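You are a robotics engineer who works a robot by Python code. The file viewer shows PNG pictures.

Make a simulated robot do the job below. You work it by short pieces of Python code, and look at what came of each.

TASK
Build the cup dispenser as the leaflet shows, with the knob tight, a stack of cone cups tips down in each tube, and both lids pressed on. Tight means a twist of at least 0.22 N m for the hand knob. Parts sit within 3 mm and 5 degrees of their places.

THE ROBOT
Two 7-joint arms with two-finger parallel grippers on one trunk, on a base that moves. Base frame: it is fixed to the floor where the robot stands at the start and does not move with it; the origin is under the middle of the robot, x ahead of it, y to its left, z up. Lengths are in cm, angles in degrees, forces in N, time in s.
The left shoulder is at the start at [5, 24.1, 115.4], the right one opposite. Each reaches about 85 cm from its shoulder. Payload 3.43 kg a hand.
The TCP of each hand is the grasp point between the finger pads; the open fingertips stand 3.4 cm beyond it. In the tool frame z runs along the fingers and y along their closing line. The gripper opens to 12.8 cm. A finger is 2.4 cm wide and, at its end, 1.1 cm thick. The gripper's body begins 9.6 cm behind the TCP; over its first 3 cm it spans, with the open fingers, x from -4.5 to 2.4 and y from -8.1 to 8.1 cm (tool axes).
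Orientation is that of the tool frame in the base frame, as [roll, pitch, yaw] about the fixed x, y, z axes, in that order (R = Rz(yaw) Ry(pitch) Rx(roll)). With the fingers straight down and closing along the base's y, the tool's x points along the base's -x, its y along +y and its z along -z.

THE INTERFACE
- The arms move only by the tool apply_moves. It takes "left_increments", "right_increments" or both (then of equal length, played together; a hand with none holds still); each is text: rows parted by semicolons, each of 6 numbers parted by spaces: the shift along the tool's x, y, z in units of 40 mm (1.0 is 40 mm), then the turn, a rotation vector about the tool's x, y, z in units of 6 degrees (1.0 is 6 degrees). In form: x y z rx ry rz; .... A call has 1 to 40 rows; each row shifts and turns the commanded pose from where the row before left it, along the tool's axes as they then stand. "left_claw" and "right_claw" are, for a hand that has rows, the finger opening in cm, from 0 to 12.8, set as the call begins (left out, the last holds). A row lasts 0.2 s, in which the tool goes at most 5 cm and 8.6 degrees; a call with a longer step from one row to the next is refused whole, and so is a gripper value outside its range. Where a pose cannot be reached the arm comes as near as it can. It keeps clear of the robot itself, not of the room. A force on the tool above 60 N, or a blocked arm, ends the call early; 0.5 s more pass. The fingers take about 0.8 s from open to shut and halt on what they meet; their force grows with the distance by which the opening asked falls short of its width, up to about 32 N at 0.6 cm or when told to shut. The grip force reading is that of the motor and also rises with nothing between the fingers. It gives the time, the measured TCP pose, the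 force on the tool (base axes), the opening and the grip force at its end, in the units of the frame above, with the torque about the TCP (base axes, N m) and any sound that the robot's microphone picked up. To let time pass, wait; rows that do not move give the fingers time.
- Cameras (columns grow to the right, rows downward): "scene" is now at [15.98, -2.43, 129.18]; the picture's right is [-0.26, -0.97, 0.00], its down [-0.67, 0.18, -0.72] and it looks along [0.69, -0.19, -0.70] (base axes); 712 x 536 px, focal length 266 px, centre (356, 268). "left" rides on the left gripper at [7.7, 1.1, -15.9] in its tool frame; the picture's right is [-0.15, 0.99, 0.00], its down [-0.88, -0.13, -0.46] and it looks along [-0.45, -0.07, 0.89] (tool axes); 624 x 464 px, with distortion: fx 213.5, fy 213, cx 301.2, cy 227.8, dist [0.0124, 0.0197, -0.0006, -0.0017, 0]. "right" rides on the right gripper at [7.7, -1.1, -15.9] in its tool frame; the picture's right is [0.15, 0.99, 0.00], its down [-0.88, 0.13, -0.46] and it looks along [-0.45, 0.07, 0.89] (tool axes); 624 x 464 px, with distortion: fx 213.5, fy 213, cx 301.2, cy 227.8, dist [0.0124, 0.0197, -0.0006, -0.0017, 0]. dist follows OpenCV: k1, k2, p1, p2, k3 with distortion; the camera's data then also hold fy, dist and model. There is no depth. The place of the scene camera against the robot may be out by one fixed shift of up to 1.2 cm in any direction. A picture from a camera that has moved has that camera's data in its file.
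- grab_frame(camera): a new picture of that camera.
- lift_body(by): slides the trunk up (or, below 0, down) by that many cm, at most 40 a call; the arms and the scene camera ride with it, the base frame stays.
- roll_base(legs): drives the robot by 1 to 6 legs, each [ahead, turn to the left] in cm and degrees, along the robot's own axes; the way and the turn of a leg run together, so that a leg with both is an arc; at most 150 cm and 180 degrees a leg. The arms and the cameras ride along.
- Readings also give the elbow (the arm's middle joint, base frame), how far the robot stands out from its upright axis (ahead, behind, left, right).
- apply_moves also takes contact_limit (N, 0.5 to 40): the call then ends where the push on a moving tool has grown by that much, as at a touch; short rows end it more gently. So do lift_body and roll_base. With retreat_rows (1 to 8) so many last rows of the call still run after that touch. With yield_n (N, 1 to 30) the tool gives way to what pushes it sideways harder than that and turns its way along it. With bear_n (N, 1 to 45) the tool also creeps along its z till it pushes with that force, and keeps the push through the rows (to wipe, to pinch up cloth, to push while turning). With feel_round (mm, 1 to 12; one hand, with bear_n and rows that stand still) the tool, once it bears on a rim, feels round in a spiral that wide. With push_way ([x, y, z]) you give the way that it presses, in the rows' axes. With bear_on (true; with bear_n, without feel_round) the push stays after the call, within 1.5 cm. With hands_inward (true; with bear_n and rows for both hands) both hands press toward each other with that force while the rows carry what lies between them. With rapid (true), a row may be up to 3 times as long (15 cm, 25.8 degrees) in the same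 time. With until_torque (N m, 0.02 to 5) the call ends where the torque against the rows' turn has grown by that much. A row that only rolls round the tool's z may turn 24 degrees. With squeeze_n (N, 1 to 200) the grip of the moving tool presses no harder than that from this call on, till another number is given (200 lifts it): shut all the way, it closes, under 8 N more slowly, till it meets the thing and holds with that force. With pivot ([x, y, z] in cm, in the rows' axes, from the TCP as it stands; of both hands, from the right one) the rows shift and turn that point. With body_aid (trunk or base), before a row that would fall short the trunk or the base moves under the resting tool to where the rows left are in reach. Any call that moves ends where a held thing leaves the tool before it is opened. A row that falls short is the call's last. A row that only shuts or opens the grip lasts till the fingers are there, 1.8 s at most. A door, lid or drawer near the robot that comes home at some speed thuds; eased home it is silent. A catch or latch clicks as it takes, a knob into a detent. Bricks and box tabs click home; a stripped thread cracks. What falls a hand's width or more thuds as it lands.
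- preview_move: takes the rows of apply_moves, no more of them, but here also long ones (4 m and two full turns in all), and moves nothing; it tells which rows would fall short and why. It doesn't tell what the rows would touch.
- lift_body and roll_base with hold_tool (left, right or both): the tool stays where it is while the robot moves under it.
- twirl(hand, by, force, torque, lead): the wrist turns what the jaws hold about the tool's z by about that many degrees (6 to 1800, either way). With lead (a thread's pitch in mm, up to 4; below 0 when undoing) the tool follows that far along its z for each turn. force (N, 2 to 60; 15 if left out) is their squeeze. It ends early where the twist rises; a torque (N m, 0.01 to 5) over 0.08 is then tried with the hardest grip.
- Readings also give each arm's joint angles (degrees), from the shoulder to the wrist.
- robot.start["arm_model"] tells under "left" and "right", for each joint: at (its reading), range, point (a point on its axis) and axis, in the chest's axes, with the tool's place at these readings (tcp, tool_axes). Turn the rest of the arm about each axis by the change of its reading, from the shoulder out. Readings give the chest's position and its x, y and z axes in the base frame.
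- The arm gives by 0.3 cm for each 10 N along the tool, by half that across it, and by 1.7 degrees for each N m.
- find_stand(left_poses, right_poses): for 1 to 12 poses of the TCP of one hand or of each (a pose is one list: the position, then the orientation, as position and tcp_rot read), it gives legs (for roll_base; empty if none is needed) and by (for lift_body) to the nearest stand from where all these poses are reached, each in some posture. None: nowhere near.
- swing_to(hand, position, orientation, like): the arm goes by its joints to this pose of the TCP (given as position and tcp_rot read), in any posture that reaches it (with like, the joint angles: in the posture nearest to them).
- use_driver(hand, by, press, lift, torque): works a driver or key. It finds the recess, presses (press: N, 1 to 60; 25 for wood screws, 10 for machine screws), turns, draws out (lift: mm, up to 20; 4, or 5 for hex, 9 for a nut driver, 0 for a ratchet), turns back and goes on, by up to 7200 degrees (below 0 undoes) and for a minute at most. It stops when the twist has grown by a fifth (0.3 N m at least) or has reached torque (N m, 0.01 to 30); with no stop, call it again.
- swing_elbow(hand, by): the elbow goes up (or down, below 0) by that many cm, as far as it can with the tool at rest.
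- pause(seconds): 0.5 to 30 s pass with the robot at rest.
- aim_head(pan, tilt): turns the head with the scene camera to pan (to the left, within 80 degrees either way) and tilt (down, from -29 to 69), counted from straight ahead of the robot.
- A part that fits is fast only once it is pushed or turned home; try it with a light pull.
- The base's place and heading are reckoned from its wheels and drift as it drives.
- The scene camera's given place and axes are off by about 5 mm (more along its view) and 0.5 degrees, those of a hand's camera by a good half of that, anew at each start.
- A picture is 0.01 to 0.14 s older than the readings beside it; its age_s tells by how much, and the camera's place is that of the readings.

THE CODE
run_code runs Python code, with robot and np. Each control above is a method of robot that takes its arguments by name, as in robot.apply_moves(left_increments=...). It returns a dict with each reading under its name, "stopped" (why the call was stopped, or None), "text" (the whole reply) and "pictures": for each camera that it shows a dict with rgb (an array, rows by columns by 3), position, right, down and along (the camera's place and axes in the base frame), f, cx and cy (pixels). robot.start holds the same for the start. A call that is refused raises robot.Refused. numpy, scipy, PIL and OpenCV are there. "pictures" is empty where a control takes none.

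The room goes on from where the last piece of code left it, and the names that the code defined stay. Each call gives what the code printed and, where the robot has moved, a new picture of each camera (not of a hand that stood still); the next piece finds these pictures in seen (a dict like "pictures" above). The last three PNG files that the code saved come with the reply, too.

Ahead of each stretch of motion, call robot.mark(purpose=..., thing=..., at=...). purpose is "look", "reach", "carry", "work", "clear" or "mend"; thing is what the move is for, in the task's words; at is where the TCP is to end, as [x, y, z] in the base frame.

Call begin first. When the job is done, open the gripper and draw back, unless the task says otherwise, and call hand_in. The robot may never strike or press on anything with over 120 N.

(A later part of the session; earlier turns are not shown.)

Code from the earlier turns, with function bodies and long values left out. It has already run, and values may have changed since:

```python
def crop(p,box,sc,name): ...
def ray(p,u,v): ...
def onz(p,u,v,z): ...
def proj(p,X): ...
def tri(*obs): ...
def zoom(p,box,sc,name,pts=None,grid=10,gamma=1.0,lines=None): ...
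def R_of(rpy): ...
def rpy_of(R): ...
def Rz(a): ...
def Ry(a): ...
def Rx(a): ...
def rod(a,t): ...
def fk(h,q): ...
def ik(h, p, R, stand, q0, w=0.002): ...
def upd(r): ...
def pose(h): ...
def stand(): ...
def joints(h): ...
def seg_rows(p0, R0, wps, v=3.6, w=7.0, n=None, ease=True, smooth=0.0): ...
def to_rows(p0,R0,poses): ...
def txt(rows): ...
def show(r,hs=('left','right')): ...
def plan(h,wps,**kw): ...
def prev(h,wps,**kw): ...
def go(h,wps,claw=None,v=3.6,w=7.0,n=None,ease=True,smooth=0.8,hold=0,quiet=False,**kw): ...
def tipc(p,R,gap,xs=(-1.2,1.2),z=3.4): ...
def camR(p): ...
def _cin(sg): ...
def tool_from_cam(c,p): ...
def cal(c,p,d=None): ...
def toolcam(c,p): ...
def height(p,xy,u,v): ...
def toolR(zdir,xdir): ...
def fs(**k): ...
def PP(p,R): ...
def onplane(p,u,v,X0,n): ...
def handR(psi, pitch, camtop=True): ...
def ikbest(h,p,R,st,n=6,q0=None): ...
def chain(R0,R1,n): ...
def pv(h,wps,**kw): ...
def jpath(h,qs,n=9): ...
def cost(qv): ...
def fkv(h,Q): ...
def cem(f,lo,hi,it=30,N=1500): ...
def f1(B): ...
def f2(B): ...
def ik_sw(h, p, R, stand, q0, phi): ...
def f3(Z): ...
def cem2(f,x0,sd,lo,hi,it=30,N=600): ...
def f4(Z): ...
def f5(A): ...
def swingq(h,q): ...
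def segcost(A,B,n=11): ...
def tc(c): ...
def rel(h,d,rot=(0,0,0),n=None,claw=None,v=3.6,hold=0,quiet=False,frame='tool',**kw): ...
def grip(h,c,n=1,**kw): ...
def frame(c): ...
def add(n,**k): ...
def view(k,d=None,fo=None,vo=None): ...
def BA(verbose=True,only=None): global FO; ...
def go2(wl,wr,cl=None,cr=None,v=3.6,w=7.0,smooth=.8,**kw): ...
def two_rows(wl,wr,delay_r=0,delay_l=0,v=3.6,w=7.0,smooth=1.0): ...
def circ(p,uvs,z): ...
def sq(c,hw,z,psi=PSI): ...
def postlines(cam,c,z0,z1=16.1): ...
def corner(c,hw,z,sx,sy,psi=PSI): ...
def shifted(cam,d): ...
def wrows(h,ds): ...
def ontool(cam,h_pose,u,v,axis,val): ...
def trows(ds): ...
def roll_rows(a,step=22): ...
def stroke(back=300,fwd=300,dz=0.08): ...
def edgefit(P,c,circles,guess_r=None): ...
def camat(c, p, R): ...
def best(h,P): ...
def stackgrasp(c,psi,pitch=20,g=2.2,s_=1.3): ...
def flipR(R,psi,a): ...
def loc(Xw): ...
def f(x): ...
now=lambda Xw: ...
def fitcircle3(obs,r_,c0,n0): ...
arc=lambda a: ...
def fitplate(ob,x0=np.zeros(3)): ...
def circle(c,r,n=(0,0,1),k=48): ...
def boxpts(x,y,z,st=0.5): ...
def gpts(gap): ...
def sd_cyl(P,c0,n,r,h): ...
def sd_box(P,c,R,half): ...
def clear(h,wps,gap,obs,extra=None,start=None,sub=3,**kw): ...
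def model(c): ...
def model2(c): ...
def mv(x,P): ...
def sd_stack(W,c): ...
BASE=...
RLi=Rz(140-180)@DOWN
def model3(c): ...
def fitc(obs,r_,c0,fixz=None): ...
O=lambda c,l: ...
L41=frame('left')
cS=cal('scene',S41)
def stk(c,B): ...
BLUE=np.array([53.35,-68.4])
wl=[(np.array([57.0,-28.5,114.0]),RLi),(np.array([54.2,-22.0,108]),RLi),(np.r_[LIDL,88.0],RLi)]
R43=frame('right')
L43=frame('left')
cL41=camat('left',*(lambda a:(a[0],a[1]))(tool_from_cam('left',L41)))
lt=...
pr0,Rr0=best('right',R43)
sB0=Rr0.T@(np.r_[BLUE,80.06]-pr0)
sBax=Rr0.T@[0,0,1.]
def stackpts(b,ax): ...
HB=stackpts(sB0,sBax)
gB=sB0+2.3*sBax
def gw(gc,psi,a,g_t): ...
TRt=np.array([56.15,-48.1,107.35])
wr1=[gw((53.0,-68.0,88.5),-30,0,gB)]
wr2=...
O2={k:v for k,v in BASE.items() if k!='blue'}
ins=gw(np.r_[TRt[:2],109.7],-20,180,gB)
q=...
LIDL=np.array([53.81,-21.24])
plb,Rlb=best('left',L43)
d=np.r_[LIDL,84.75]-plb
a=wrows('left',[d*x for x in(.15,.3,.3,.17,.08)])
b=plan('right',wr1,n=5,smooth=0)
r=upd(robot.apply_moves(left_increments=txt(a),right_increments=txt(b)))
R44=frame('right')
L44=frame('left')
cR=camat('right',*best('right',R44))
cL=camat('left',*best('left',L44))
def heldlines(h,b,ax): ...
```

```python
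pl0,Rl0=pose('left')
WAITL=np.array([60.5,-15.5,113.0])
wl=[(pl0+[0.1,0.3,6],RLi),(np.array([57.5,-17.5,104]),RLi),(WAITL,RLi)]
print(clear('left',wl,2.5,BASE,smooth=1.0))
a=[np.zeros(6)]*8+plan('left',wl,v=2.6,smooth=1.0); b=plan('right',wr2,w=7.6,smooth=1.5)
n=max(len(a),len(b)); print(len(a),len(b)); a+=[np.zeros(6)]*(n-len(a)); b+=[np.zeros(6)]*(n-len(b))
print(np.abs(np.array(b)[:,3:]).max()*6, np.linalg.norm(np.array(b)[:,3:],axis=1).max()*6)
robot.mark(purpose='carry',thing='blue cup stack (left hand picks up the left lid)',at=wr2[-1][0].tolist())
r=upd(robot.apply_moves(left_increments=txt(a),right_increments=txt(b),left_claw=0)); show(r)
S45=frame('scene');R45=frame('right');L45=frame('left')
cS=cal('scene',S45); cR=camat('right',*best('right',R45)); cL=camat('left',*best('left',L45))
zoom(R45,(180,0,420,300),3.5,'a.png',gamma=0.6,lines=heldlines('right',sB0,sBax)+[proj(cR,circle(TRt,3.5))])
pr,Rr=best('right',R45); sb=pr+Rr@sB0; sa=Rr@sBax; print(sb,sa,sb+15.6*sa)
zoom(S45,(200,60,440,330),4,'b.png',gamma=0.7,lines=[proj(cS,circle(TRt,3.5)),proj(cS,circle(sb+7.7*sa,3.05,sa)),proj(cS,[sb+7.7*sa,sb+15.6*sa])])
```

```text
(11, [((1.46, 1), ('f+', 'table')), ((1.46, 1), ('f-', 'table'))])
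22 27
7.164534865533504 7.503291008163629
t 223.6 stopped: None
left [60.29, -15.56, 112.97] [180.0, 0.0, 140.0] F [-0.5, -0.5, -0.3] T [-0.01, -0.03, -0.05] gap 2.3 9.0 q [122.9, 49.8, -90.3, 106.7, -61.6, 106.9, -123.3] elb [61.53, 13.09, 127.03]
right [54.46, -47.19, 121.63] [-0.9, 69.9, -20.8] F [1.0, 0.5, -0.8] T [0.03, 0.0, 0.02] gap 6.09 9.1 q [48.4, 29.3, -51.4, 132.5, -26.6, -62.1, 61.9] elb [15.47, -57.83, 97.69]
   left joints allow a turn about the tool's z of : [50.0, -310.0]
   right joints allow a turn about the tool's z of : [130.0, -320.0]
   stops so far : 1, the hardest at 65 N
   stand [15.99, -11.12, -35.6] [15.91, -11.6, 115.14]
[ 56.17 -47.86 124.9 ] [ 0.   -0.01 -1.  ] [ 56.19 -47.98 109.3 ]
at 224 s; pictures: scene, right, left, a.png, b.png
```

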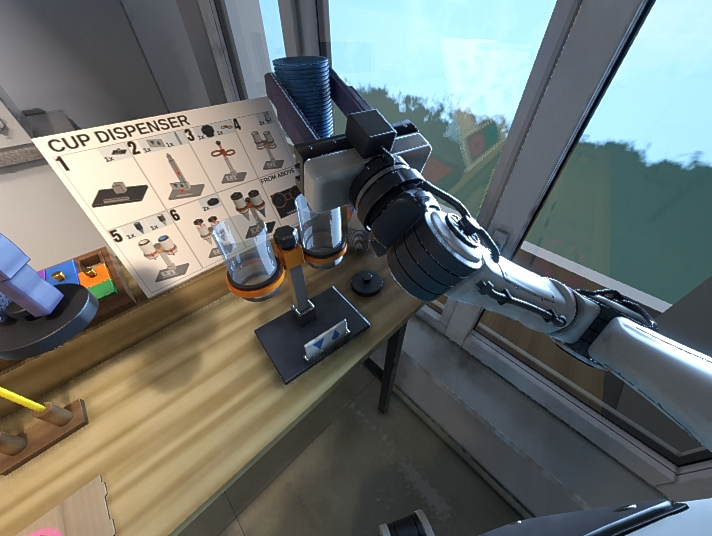

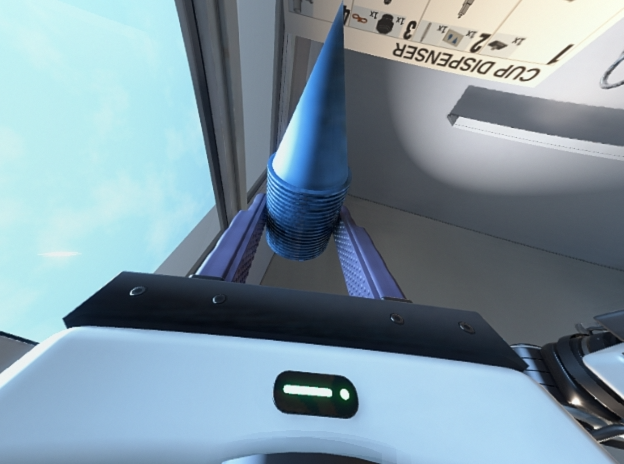

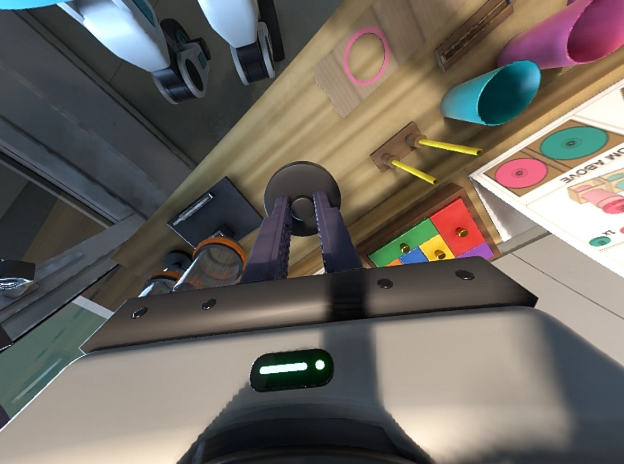

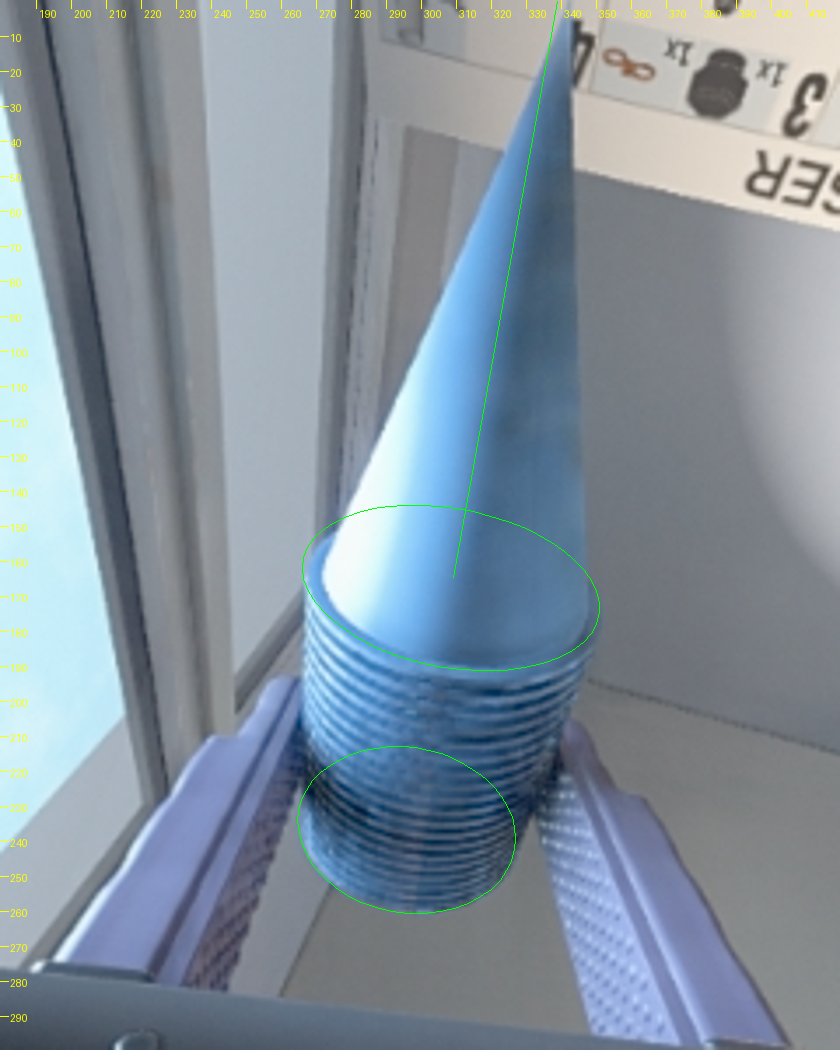

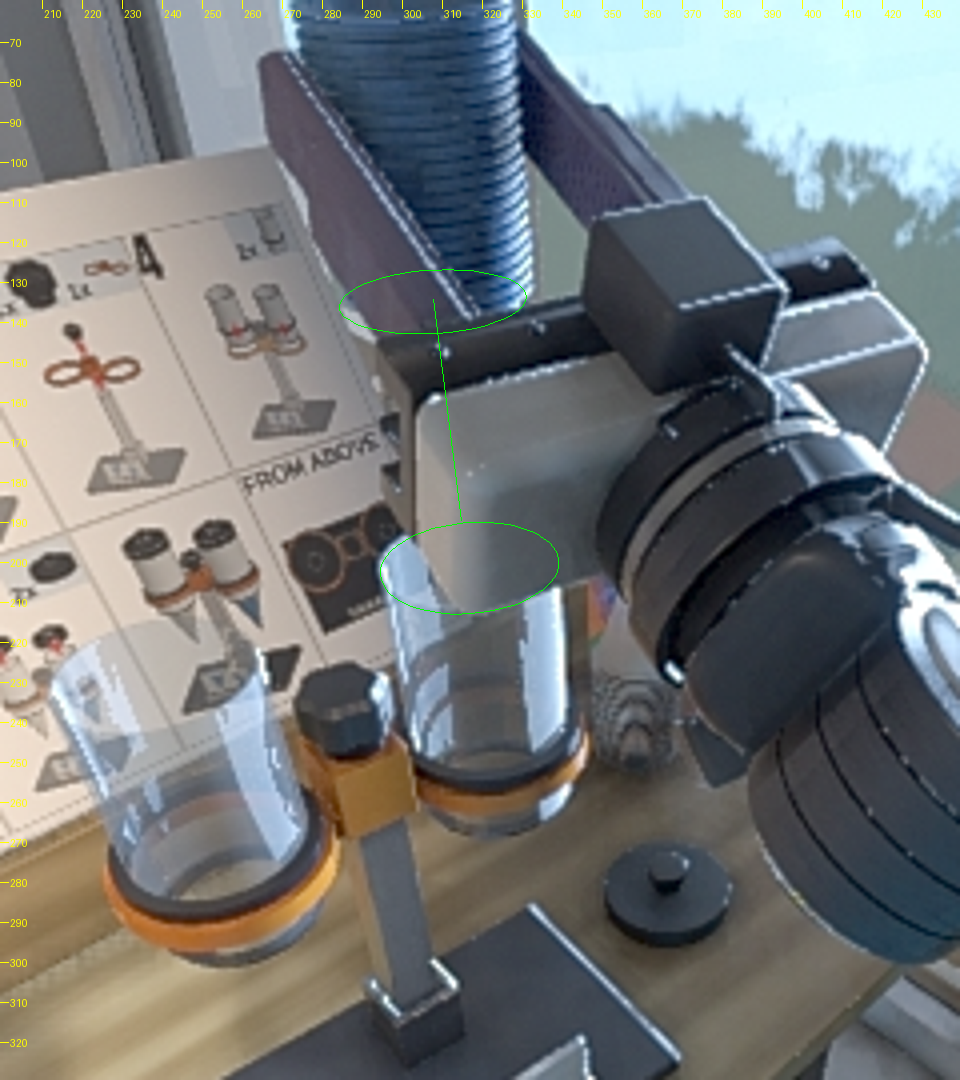

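```python
robot.mark(purpose='carry',thing='blue cup stack',at=ins[0].tolist())
d=np.array([0,-0.08,-8.2])
r=upd(robot.apply_moves(right_increments=txt(wrows('right',[d*x for x in(.08,.2,.26,.24,.15,.07)])))); show(r,('right',))
S46=frame('scene');R46=frame('right');L46=frame('left')
cS=cal('scene',S46); cR=camat('right',*best('right',R46)); cL=camat('left',*best('left',L46))
pr,Rr=best('right',R46); sb=pr+Rr@sB0; sa=Rr@sBax; print(sb,sa,sb+7.7*sa)
zoom(R46,(230,40,410,220),6.5,'a.png',gamma=0.7)
zoom(R46,(230,40,410,220),6.5,'b.png',gamma=0.7,lines=heldlines('right',sB0,sBax)+[proj(cR,circle(TRt,3.5))])
```

```text
t 225.1 stopped: None
right [54.44, -47.0, 113.51] [-0.8, 70.3, -20.7] F [-0.1, 0.9, -0.6] T [-0.02, 0.0, 0.02] gap 6.09 9.0 q [35.2, 31.3, -54.5, 129.4, -43.9, -54.0, 71.7] elb [11.08, -55.85, 93.35]
   right joints allow a turn about the tool's z of : [140.0, -310.0]
   stops so far : 1, the hardest at 65 N
   stand [15.99, -11.12, -35.6] [16.08, -11.41, 115.25]
[ 56.2  -47.89 116.71] [-0.01 -0.   -1.  ] [ 56.16 -47.93 109.01]
at 225 s; pictures: scene, right, a.png, b.png
```

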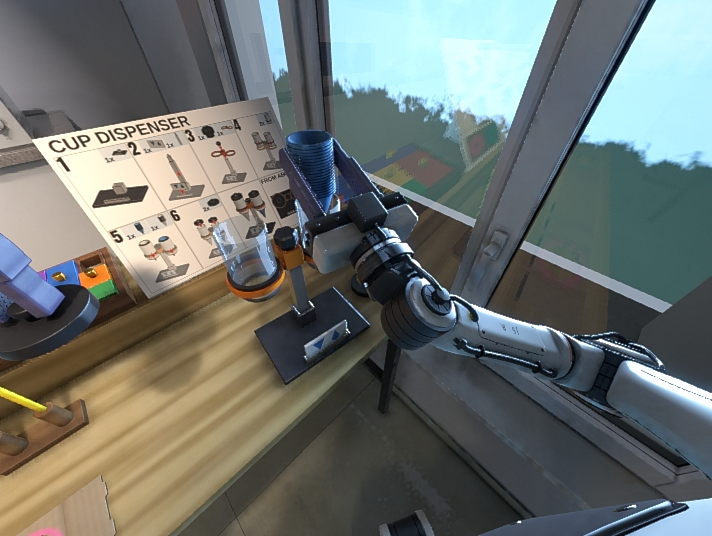

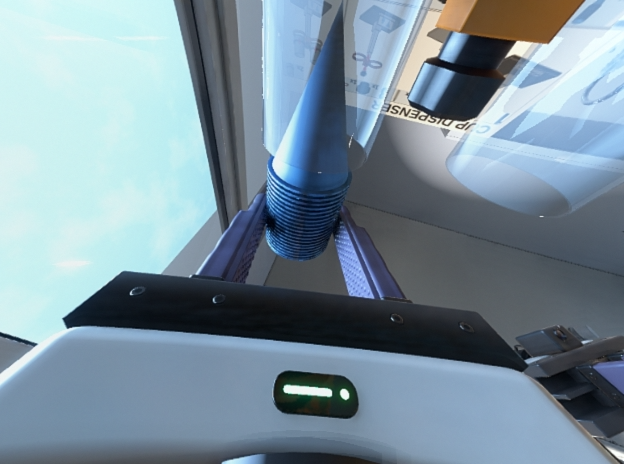

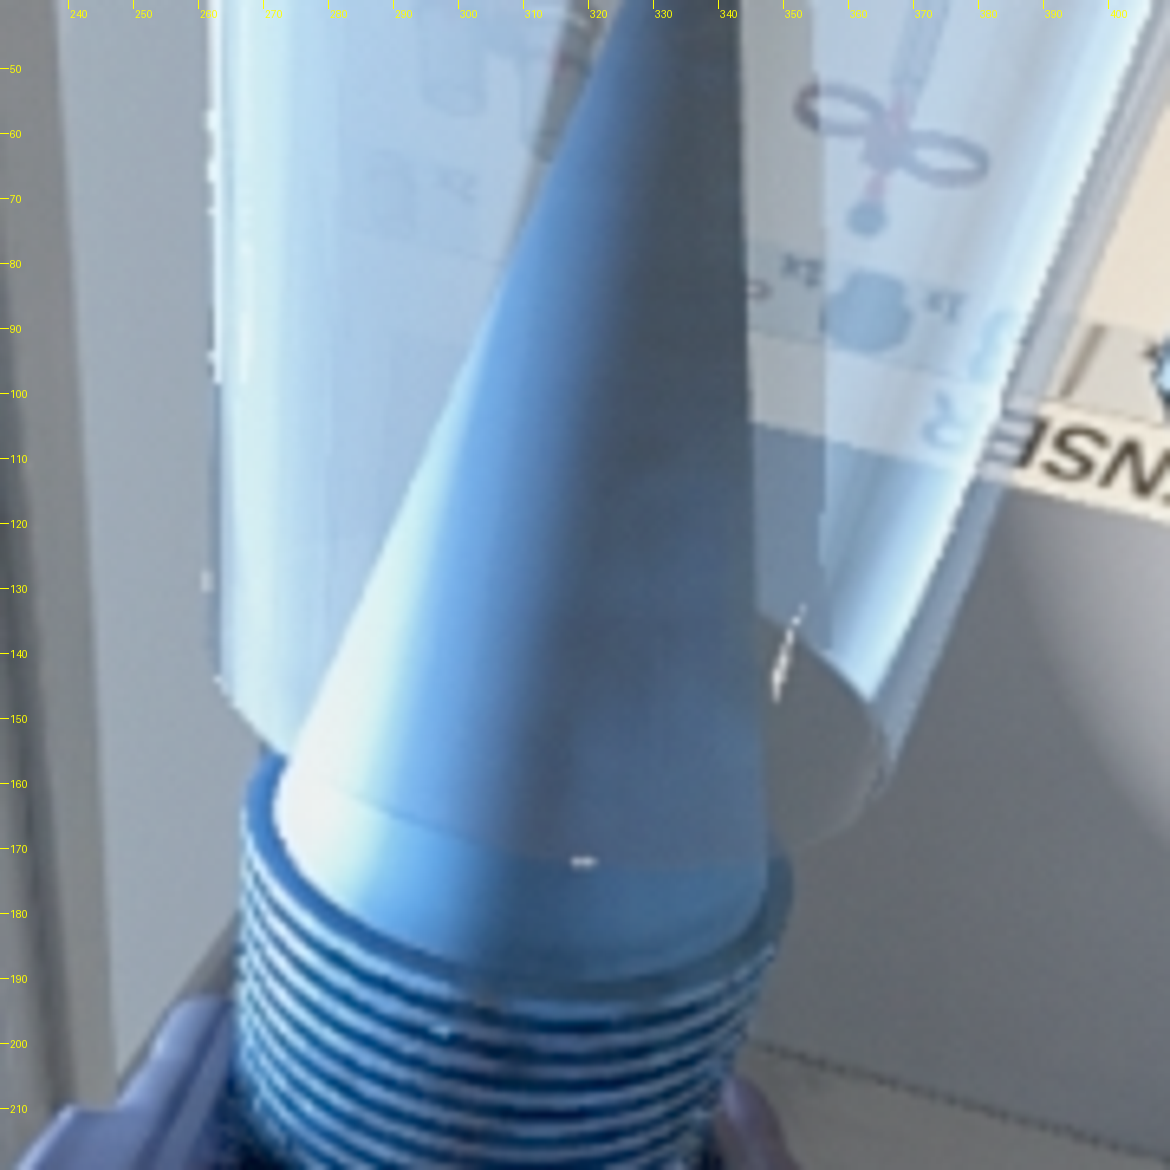

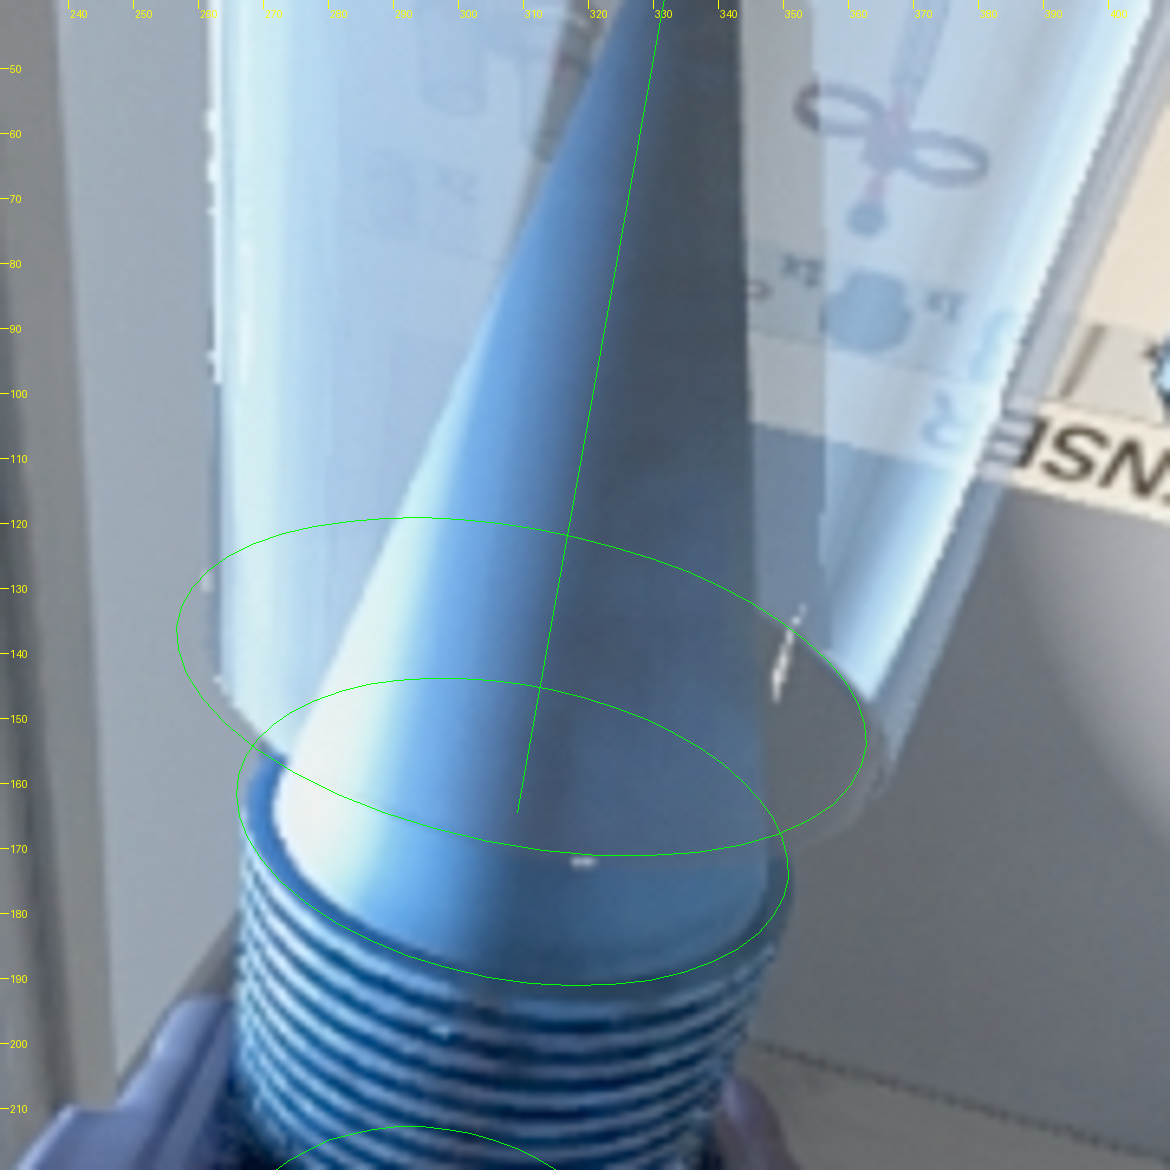

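```python
ds=[(0,0.03,-0.5),(0,0.02,-0.6),(0,0,-0.5),(0,0,-0.5),(0,0,-0.6),(0,0,-0.6),(0,0,-0.6),(0,0,-0.35),(0,0,-0.2)]
r=upd(robot.apply_moves(right_increments=txt(wrows('right',ds)),contact_limit=2.5)); show(r,('right',))
S47=frame('scene');R47=frame('right')
zoom(R47,(180,0,440,300),4,'a.png',gamma=0.7)
zoom(S47,(200,120,440,330),4,'b.png',gamma=0.7)
```

```text
t 227.5 stopped: None
right [54.43, -47.24, 109.01] [-0.8, 70.3, -20.7] F [0.3, 0.5, 0.4] T [0.01, 0.02, -0.01] gap 6.09 8.8 q [29.1, 31.7, -55.8, 125.4, -54.7, -50.1, 79.6] elb [8.85, -54.58, 92.1]
   right joints allow a turn about the tool's z of : [150.0, -310.0]
   stops so far : 1, the hardest at 65 N
   stand [15.99, -11.12, -35.6] [16.01, -11.42, 115.43]
at 227 s; pictures: scene, right, a.png, b.png
```

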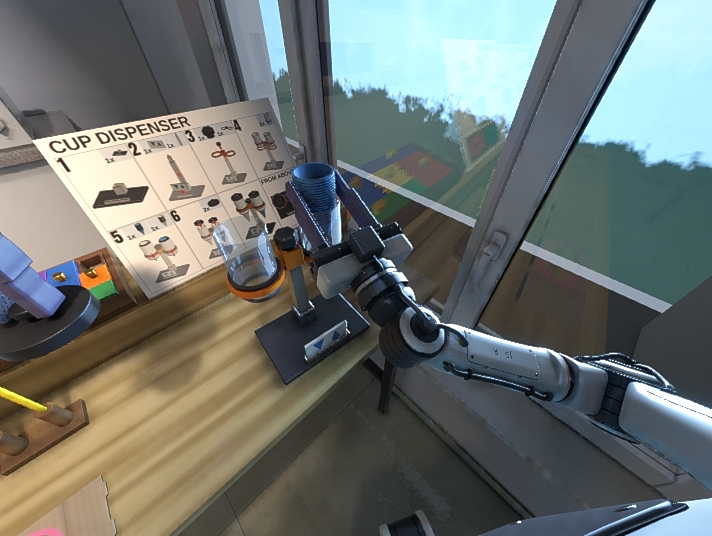

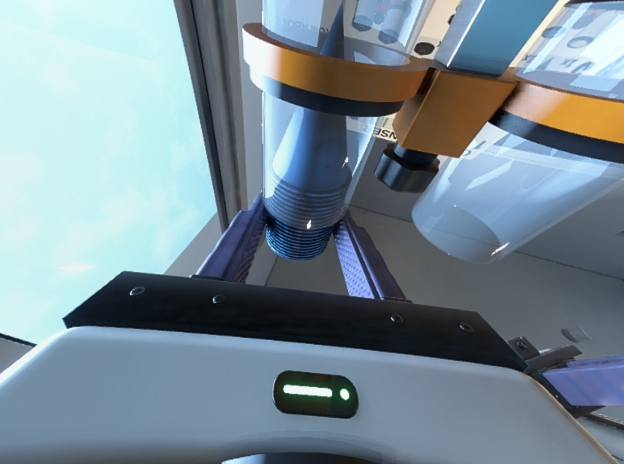

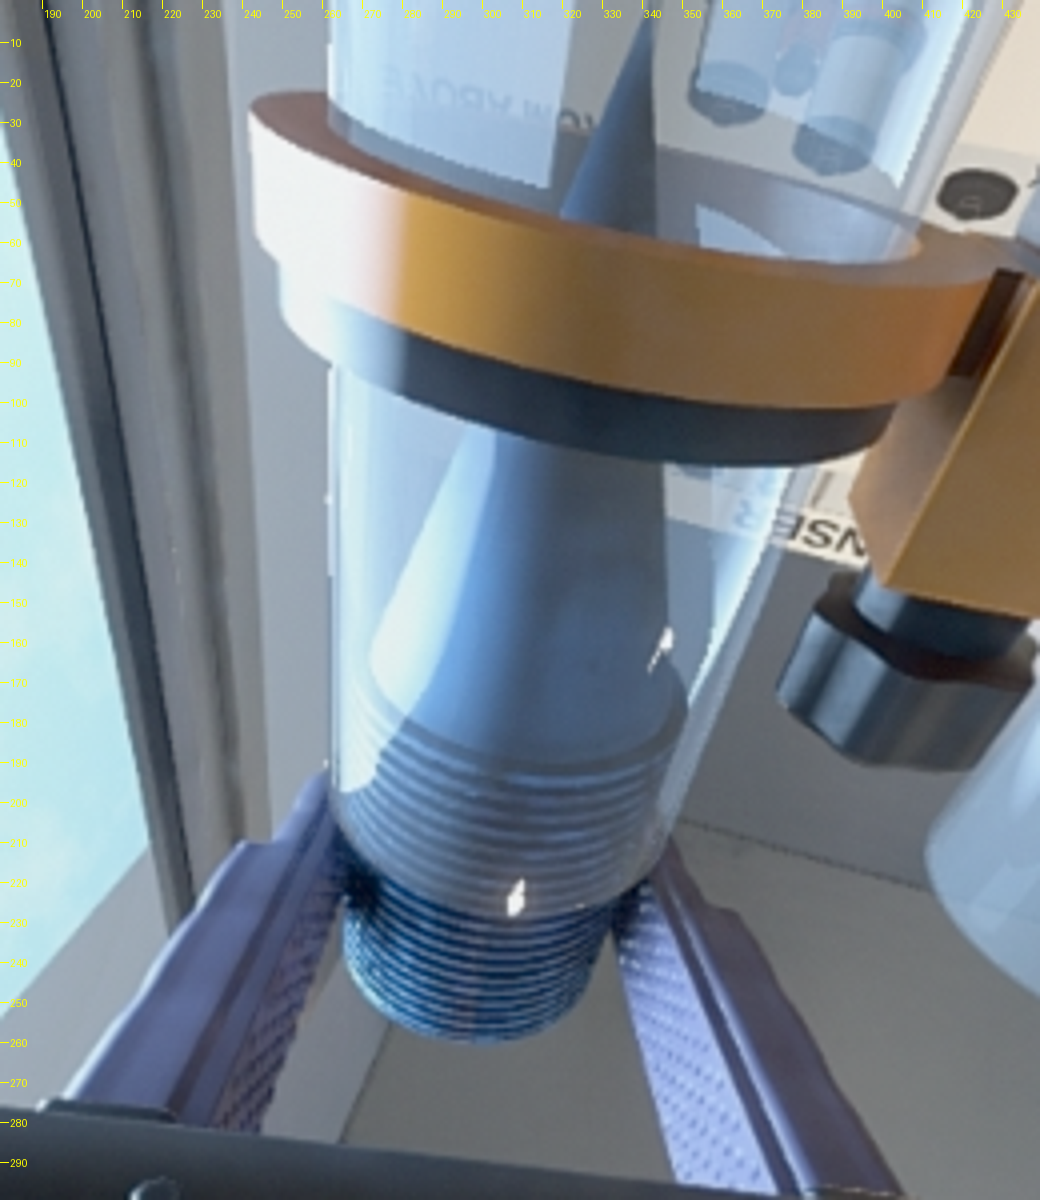

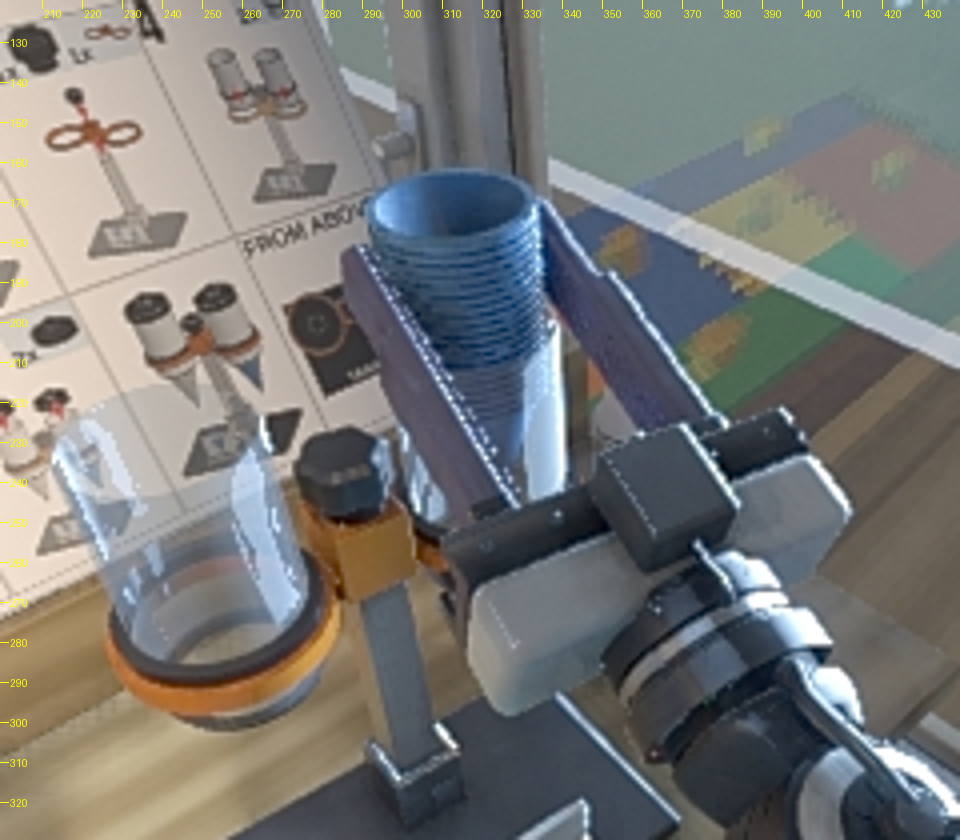

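```python
robot.mark(purpose='clear',thing='blue cup stack',at=pose('right')[0].tolist())
r=grip('right',7.6,n=2); print(r['text'][-400:])
S48=frame('scene');R48=frame('right')
zoom(R48,(180,0,440,300),4,'a.png',gamma=0.7)
zoom(S48,(200,140,440,350),4,'b.png',gamma=0.7)
```

```text
t 228.2 stopped: None
right [54.43, -47.23, 109.01] [-0.8, 70.3, -20.7] F [-0.2, 0.0, 0.2] T [-0.01, -0.01, 0.0] gap 7.6 0.0 q [29.1, 31.7, -55.8, 125.4, -54.7, -50.1, 79.6] elb [8.64, -54.25, 92.07]
   left_mean force : [0.28, 0.27, -0.34]
   right_mean force : [-0.07, -0.12, 0.06]
   right joints allow a turn about the tool's z of : [150.0, -310.0]
   heard : thud
   stops so far : 1, the hardest at 65 N
   stand [15.99, -11.12, -35.6] [16.0, -11.42, 115.43]
64, -54.25, 92.07]
right joints allow a turn about the tool's z of: [150.0, -310.0]
trunk travel left (down, up): [-32.4, 7.7]
robot x, y, heading: [15.99, -11.12, -35.6]
stands out: [56.9, 28.0, 52.7, 46.0]
chest position: [16.0, -11.42, 115.43]
chest axes: [[0.8139, -0.581, 0.0], [0.581, 0.8139, 0.0], [0.0, 0.0, 1.0]]
head pan, tilt: [-15.1, 44.2]
heard: thud
stops so far: 1, the hardest at 65 N
at 228 s; pictures: scene, right, a.png, b.png
```

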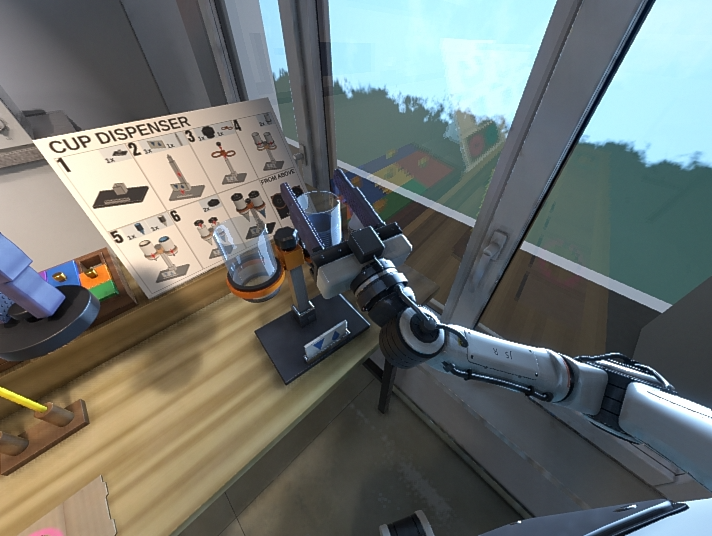

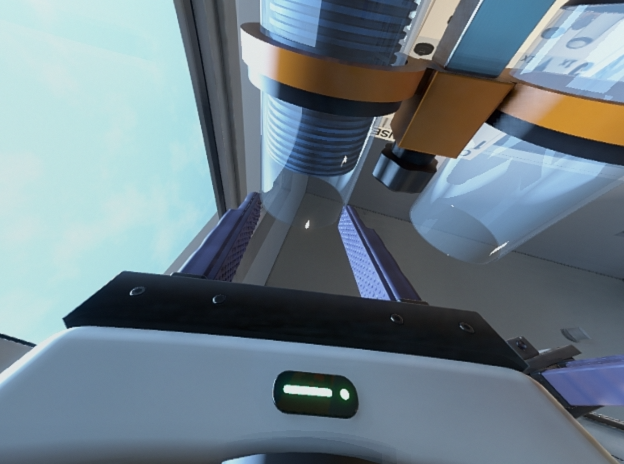

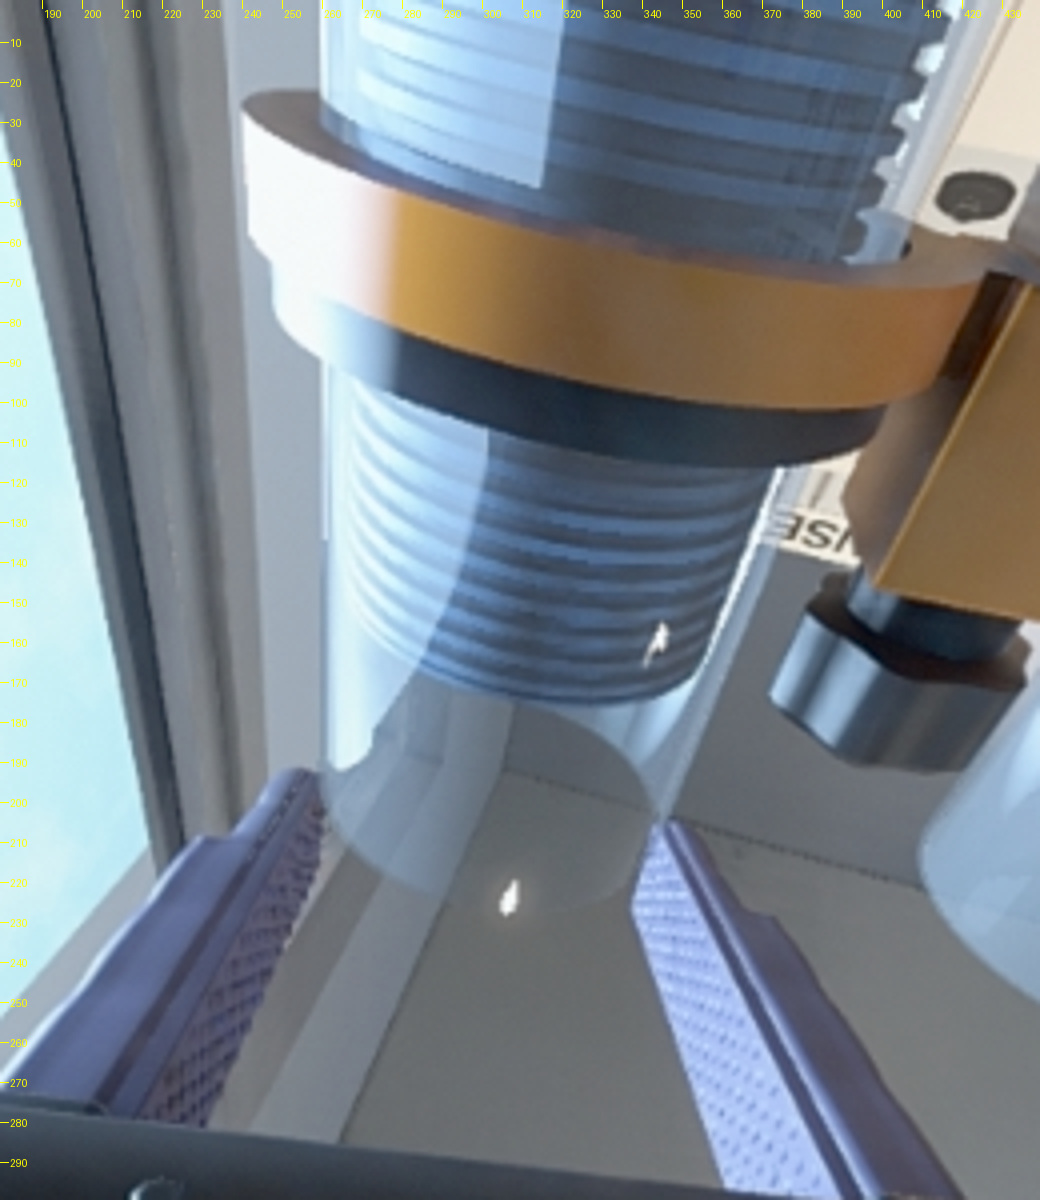

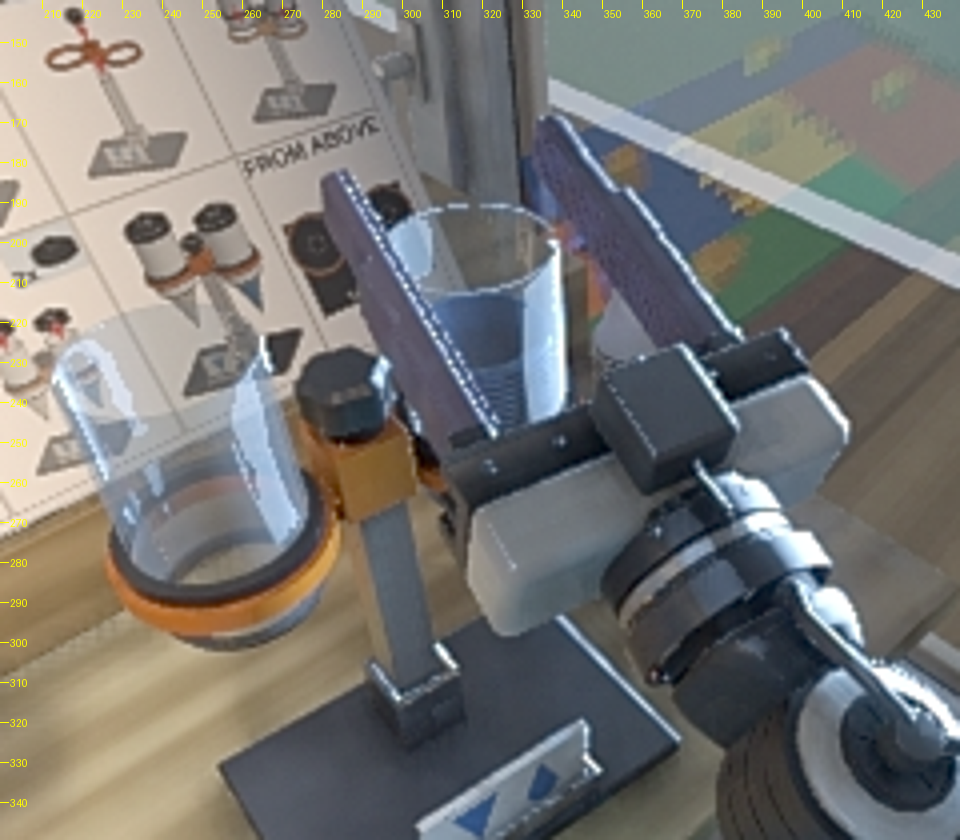

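```python
def gpts(gap):
    out={}
    for s,nm in((1,'f+'),(-1,'f-')):
        a=s*gap/2
        out[nm]=np.vstack([boxpts((-1.2,1.2),(a,a+s*1.1),(1,3.4),.4),boxpts((-1.2,1.2),(a,a+s*1.8),(-4,1),.5),boxpts((-1.4,1.4),(a,a+s*2.6),(-9.6,-4),.7)])
    out['body']=np.vstack([boxpts((-2.6,2.6),(-8.2,8.2),(-17,-9.6),1),boxpts((-6,0),(-3.5,3.5),(-17,-9.6),1),boxpts((-4.5,4.5),(-4.5,4.5),(-26,-17),1.5),boxpts((2,10.6),(-3.5,3.5),(-20,-14),1.5)])
    return out
TRt=np.array([56.15,-48.05,107.35])
BASE.pop('blue',None)
BASE['coneR']=lambda W:sd_cyl(W,np.r_[TRt[:2],87.3],(0,0,1),3.0,8.2)
g0=np.array([0,0,2.1]); WHITE=np.array([64.65,-69.52])
psiW=-25
pgW,RgW=stackgrasp(WHITE,psiW,20,2.1); preW=pgW-5.5*RgW[:,2]+[0,0,0.5]
wr=[gw((54.6,-48.0,113.2),-20,180,g0),gw((52,-56.5,113.2),-21,160,g0),gw((52,-62,108),-22,110,g0),gw((53.5,-64.5,100),-24,55,g0),gw((56.8,-65.9,91.5),psiW,8,g0),(preW,RgW)]
print(clear('right',wr,7.8,BASE,smooth=1.2,w=7.8))
print('grasp',clear('right',[(pgW,RgW)],7.6,BASE,start=(preW,RgW),smooth=0))
print(pv('right',wr+[(pgW,RgW)],smooth=1.2,w=7.8))
```

```text
(28, [((0.71, 1), ('f-', 'tubeR')), ((0.95, 1), ('f+', 'tubeR')), ((1.4, 28), ('body', 'lidR')), ((1.74, 20), ('body', 'handle')), ((2.21, 28), ('f+', 'white')), ((2.21, 28), ('f-', 'white')), ((2.63, 28), ('f-', 'lidR')), ((2.84, 28), ('body', 'table')), ((2.89, 1), ('f+', 'tubeL')), ((2.91, 28), ('f+', 'table')), ((2.91, 28), ('f-', 'table'))])
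grasp (4, [((-0.77, 4), ('body', 'lidR')), ((0.46, 4), ('body', 'table')), ((0.53, 4), ('f+', 'table')), ((0.53, 4), ('f-', 'table')), ((0.75, 3), ('f+', 'white')), ((0.75, 3), ('f-', 'white')), ((2.22, 4), ('f-', 'lidR'))])
(29, 'every row is in reach')
at 228 s; pictures: scene
```

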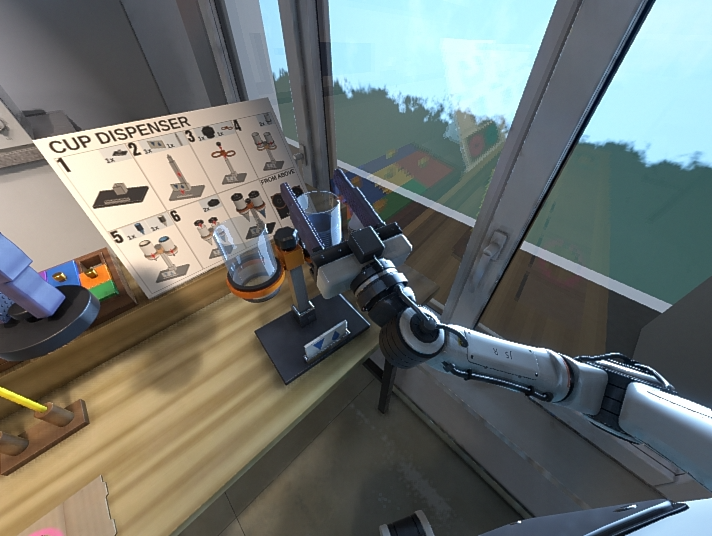

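```python
def intool(c,p,R):
    q=dict(c); q['position']=R.T@(np.array(c['position'])-p)
    for a in('right','down','along'): q[a]=R.T@np.array(c[a])
    return q
v45=intool(cal('scene',S45),*tool_from_cam('right',R45)); v47=intool(cal('scene',S47),*tool_from_cam('right',R47))
for a,b in [((347,113.5),(348,235.5)),((376,109),(371,225)),((395,132),(384,245)),((369,136),(361,254)),((364,157),(361,262))]:
    print(tri((v45,*a),(v47,*b)))
zoom(S45,(280,90,440,220),7,'a.png',gamma=0.6); zoom(S47,(300,205,430,310),8,'b.png',gamma=0.6)
```

```text
(array([ -4.95,   1.64, -10.64]), [0.1, 0.1])
(array([ -4.4 ,  -1.95, -10.03]), [0.02, 0.02])
(array([ -4.33,  -1.95, -13.21]), [0.01, 0.01])
(array([ -4.86,   1.34, -13.5 ]), [0.25, 0.25])
(array([ -2.65,   1.03, -13.4 ]), [0.06, 0.06])
at 228 s; pictures: a.png, b.png
```

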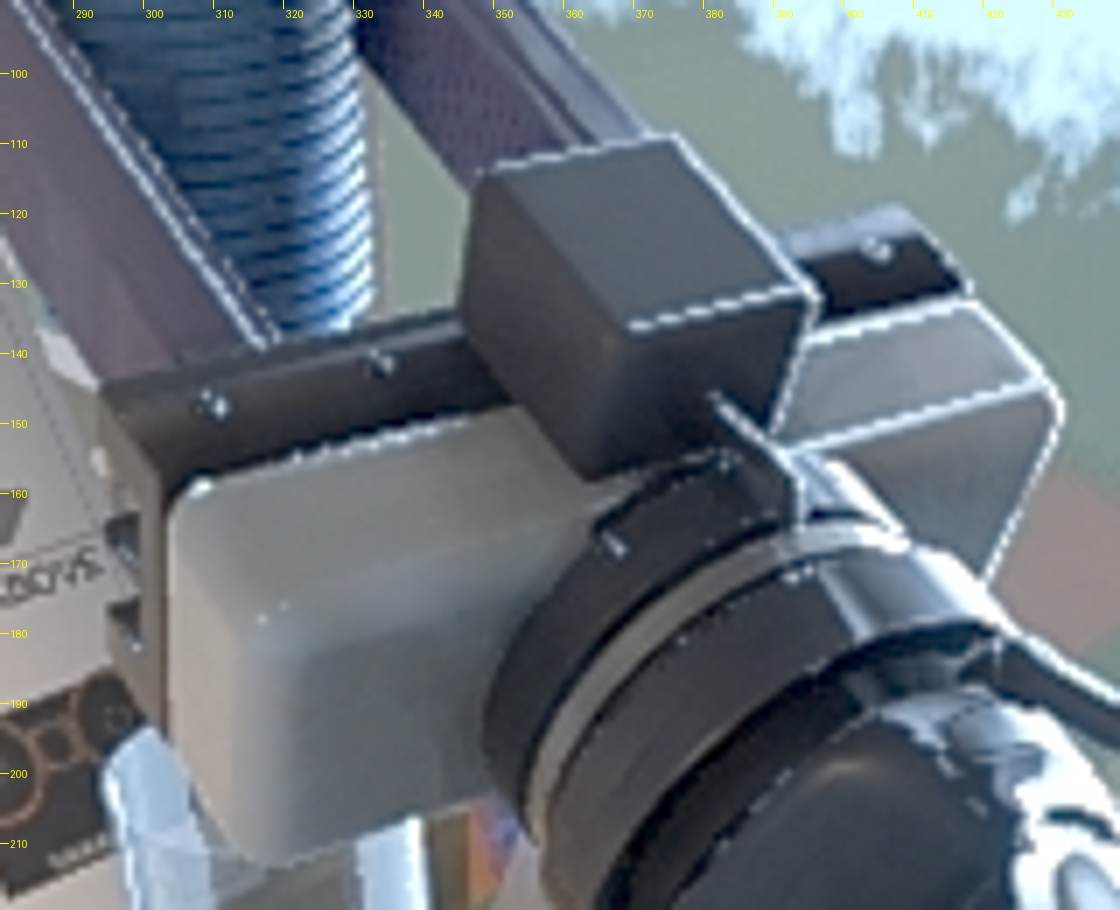

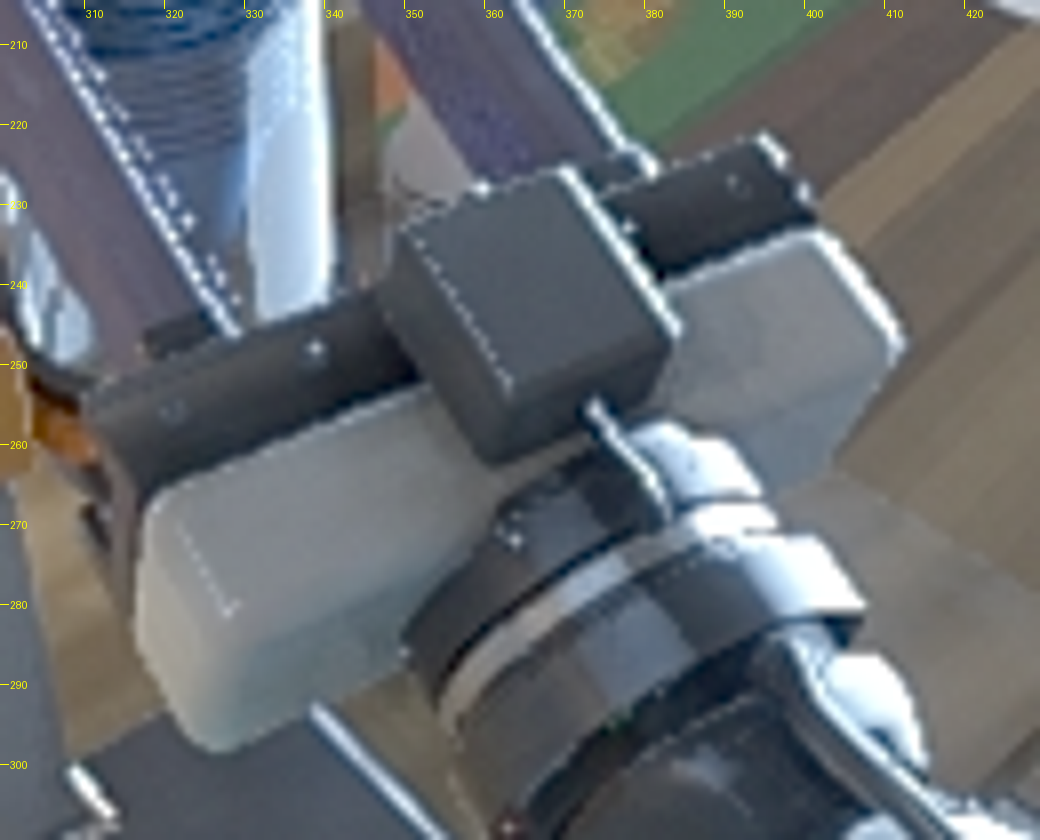

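```python
def gpts(gap):
    out={}
    for s,nm in((1,'f+'),(-1,'f-')):
        a=s*gap/2
        out[nm]=np.vstack([boxpts((-1.2,1.2),(a,a+s*1.1),(1,3.4),.4),boxpts((-1.2,1.2),(a,a+s*1.8),(-4,1),.5),boxpts((-1.4,1.4),(a,a+s*2.6),(-9.6,-4),.7)])
    out['body']=np.vstack([boxpts((-2.6,2.6),(-8.2,8.2),(-16,-9.6),1),boxpts((-4.7,0),(-2.1,2.1),(-14,-9.6),.7),boxpts((-4.5,4.5),(-4.5,4.5),(-26,-16),1.5),boxpts((2,10.6),(-3.5,3.5),(-20,-14),1.5)])
    return out
psiW=-24
pgW,RgW=stackgrasp(WHITE,psiW,20,2.1); preW=pgW-5.5*RgW[:,2]+[0,0,0.5]
wr=[gw((54.4,-47.7,113.6),-20,180,g0),gw((52.5,-56.0,113.6),-21,160,g0),gw((53,-61,109),-23,110,g0),gw((55,-63.5,101),-25,55,g0),gw((57.3,-66,91.5),psiW,8,g0),(preW,RgW)]
print(clear('right',wr,7.7,BASE,smooth=1.0,w=7.8))
print('grasp',clear('right',[(pgW,RgW)],7.6,BASE,start=(preW,RgW),smooth=0))
print(pv('right',wr+[(pgW,RgW)],smooth=1.0,w=7.8))
robot.mark(purpose='reach',thing='white cup stack',at=pgW.tolist())
r=go('right',wr,smooth=1.0,w=7.8)
S49=frame('scene');R49=frame('right')
cR=camat('right',*best('right',R49)); cS=cal('scene',S49)
zoom(R49,(180,0,420,300),3.5,'a.png',gamma=0.6,lines=stk(cR,WHITE))
zoom(S49,(200,170,440,350),5,'b.png',gamma=0.7)
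```

```text
(28, [((0.68, 1), ('f-', 'tubeR')), ((0.91, 1), ('f+', 'tubeR')), ((2.18, 28), ('f+', 'white')), ((2.18, 28), ('f-', 'white')), ((2.6, 28), ('f-', 'lidR')), ((2.73, 28), ('body', 'lidR')), ((2.91, 28), ('f+', 'table')), ((2.91, 28), ('f-', 'table')), ((2.94, 1), ('f+', 'tubeL'))])
grasp (4, [((0.2, 4), ('body', 'lidR')), ((0.53, 4), ('f+', 'table')), ((0.53, 4), ('f-', 'table')), ((0.75, 3), ('f+', 'white')), ((0.75, 3), ('f-', 'white')), ((1.69, 4), ('body', 'table')), ((2.19, 4), ('f-', 'lidR'))])
(29, 'every row is in reach')
t 234.3 stopped: None
right [58.32, -66.63, 85.31] [-179.4, -70.3, -24.3] F [0.0, -0.1, 0.1] T [-0.05, 0.02, 0.02] gap 7.6 0.0 q [84.6, 40.3, -124.8, 91.3, -20.4, -41.1, -54.0] elb [15.07, -63.45, 111.82]
   right joints allow a turn about the tool's z of : [360.0, -130.0]
   stops so far : 1, the hardest at 65 N
   stand [15.99, -11.12, -35.6] [15.88, -11.32, 115.44]
at 234 s; pictures: scene, right, a.png, b.png
```

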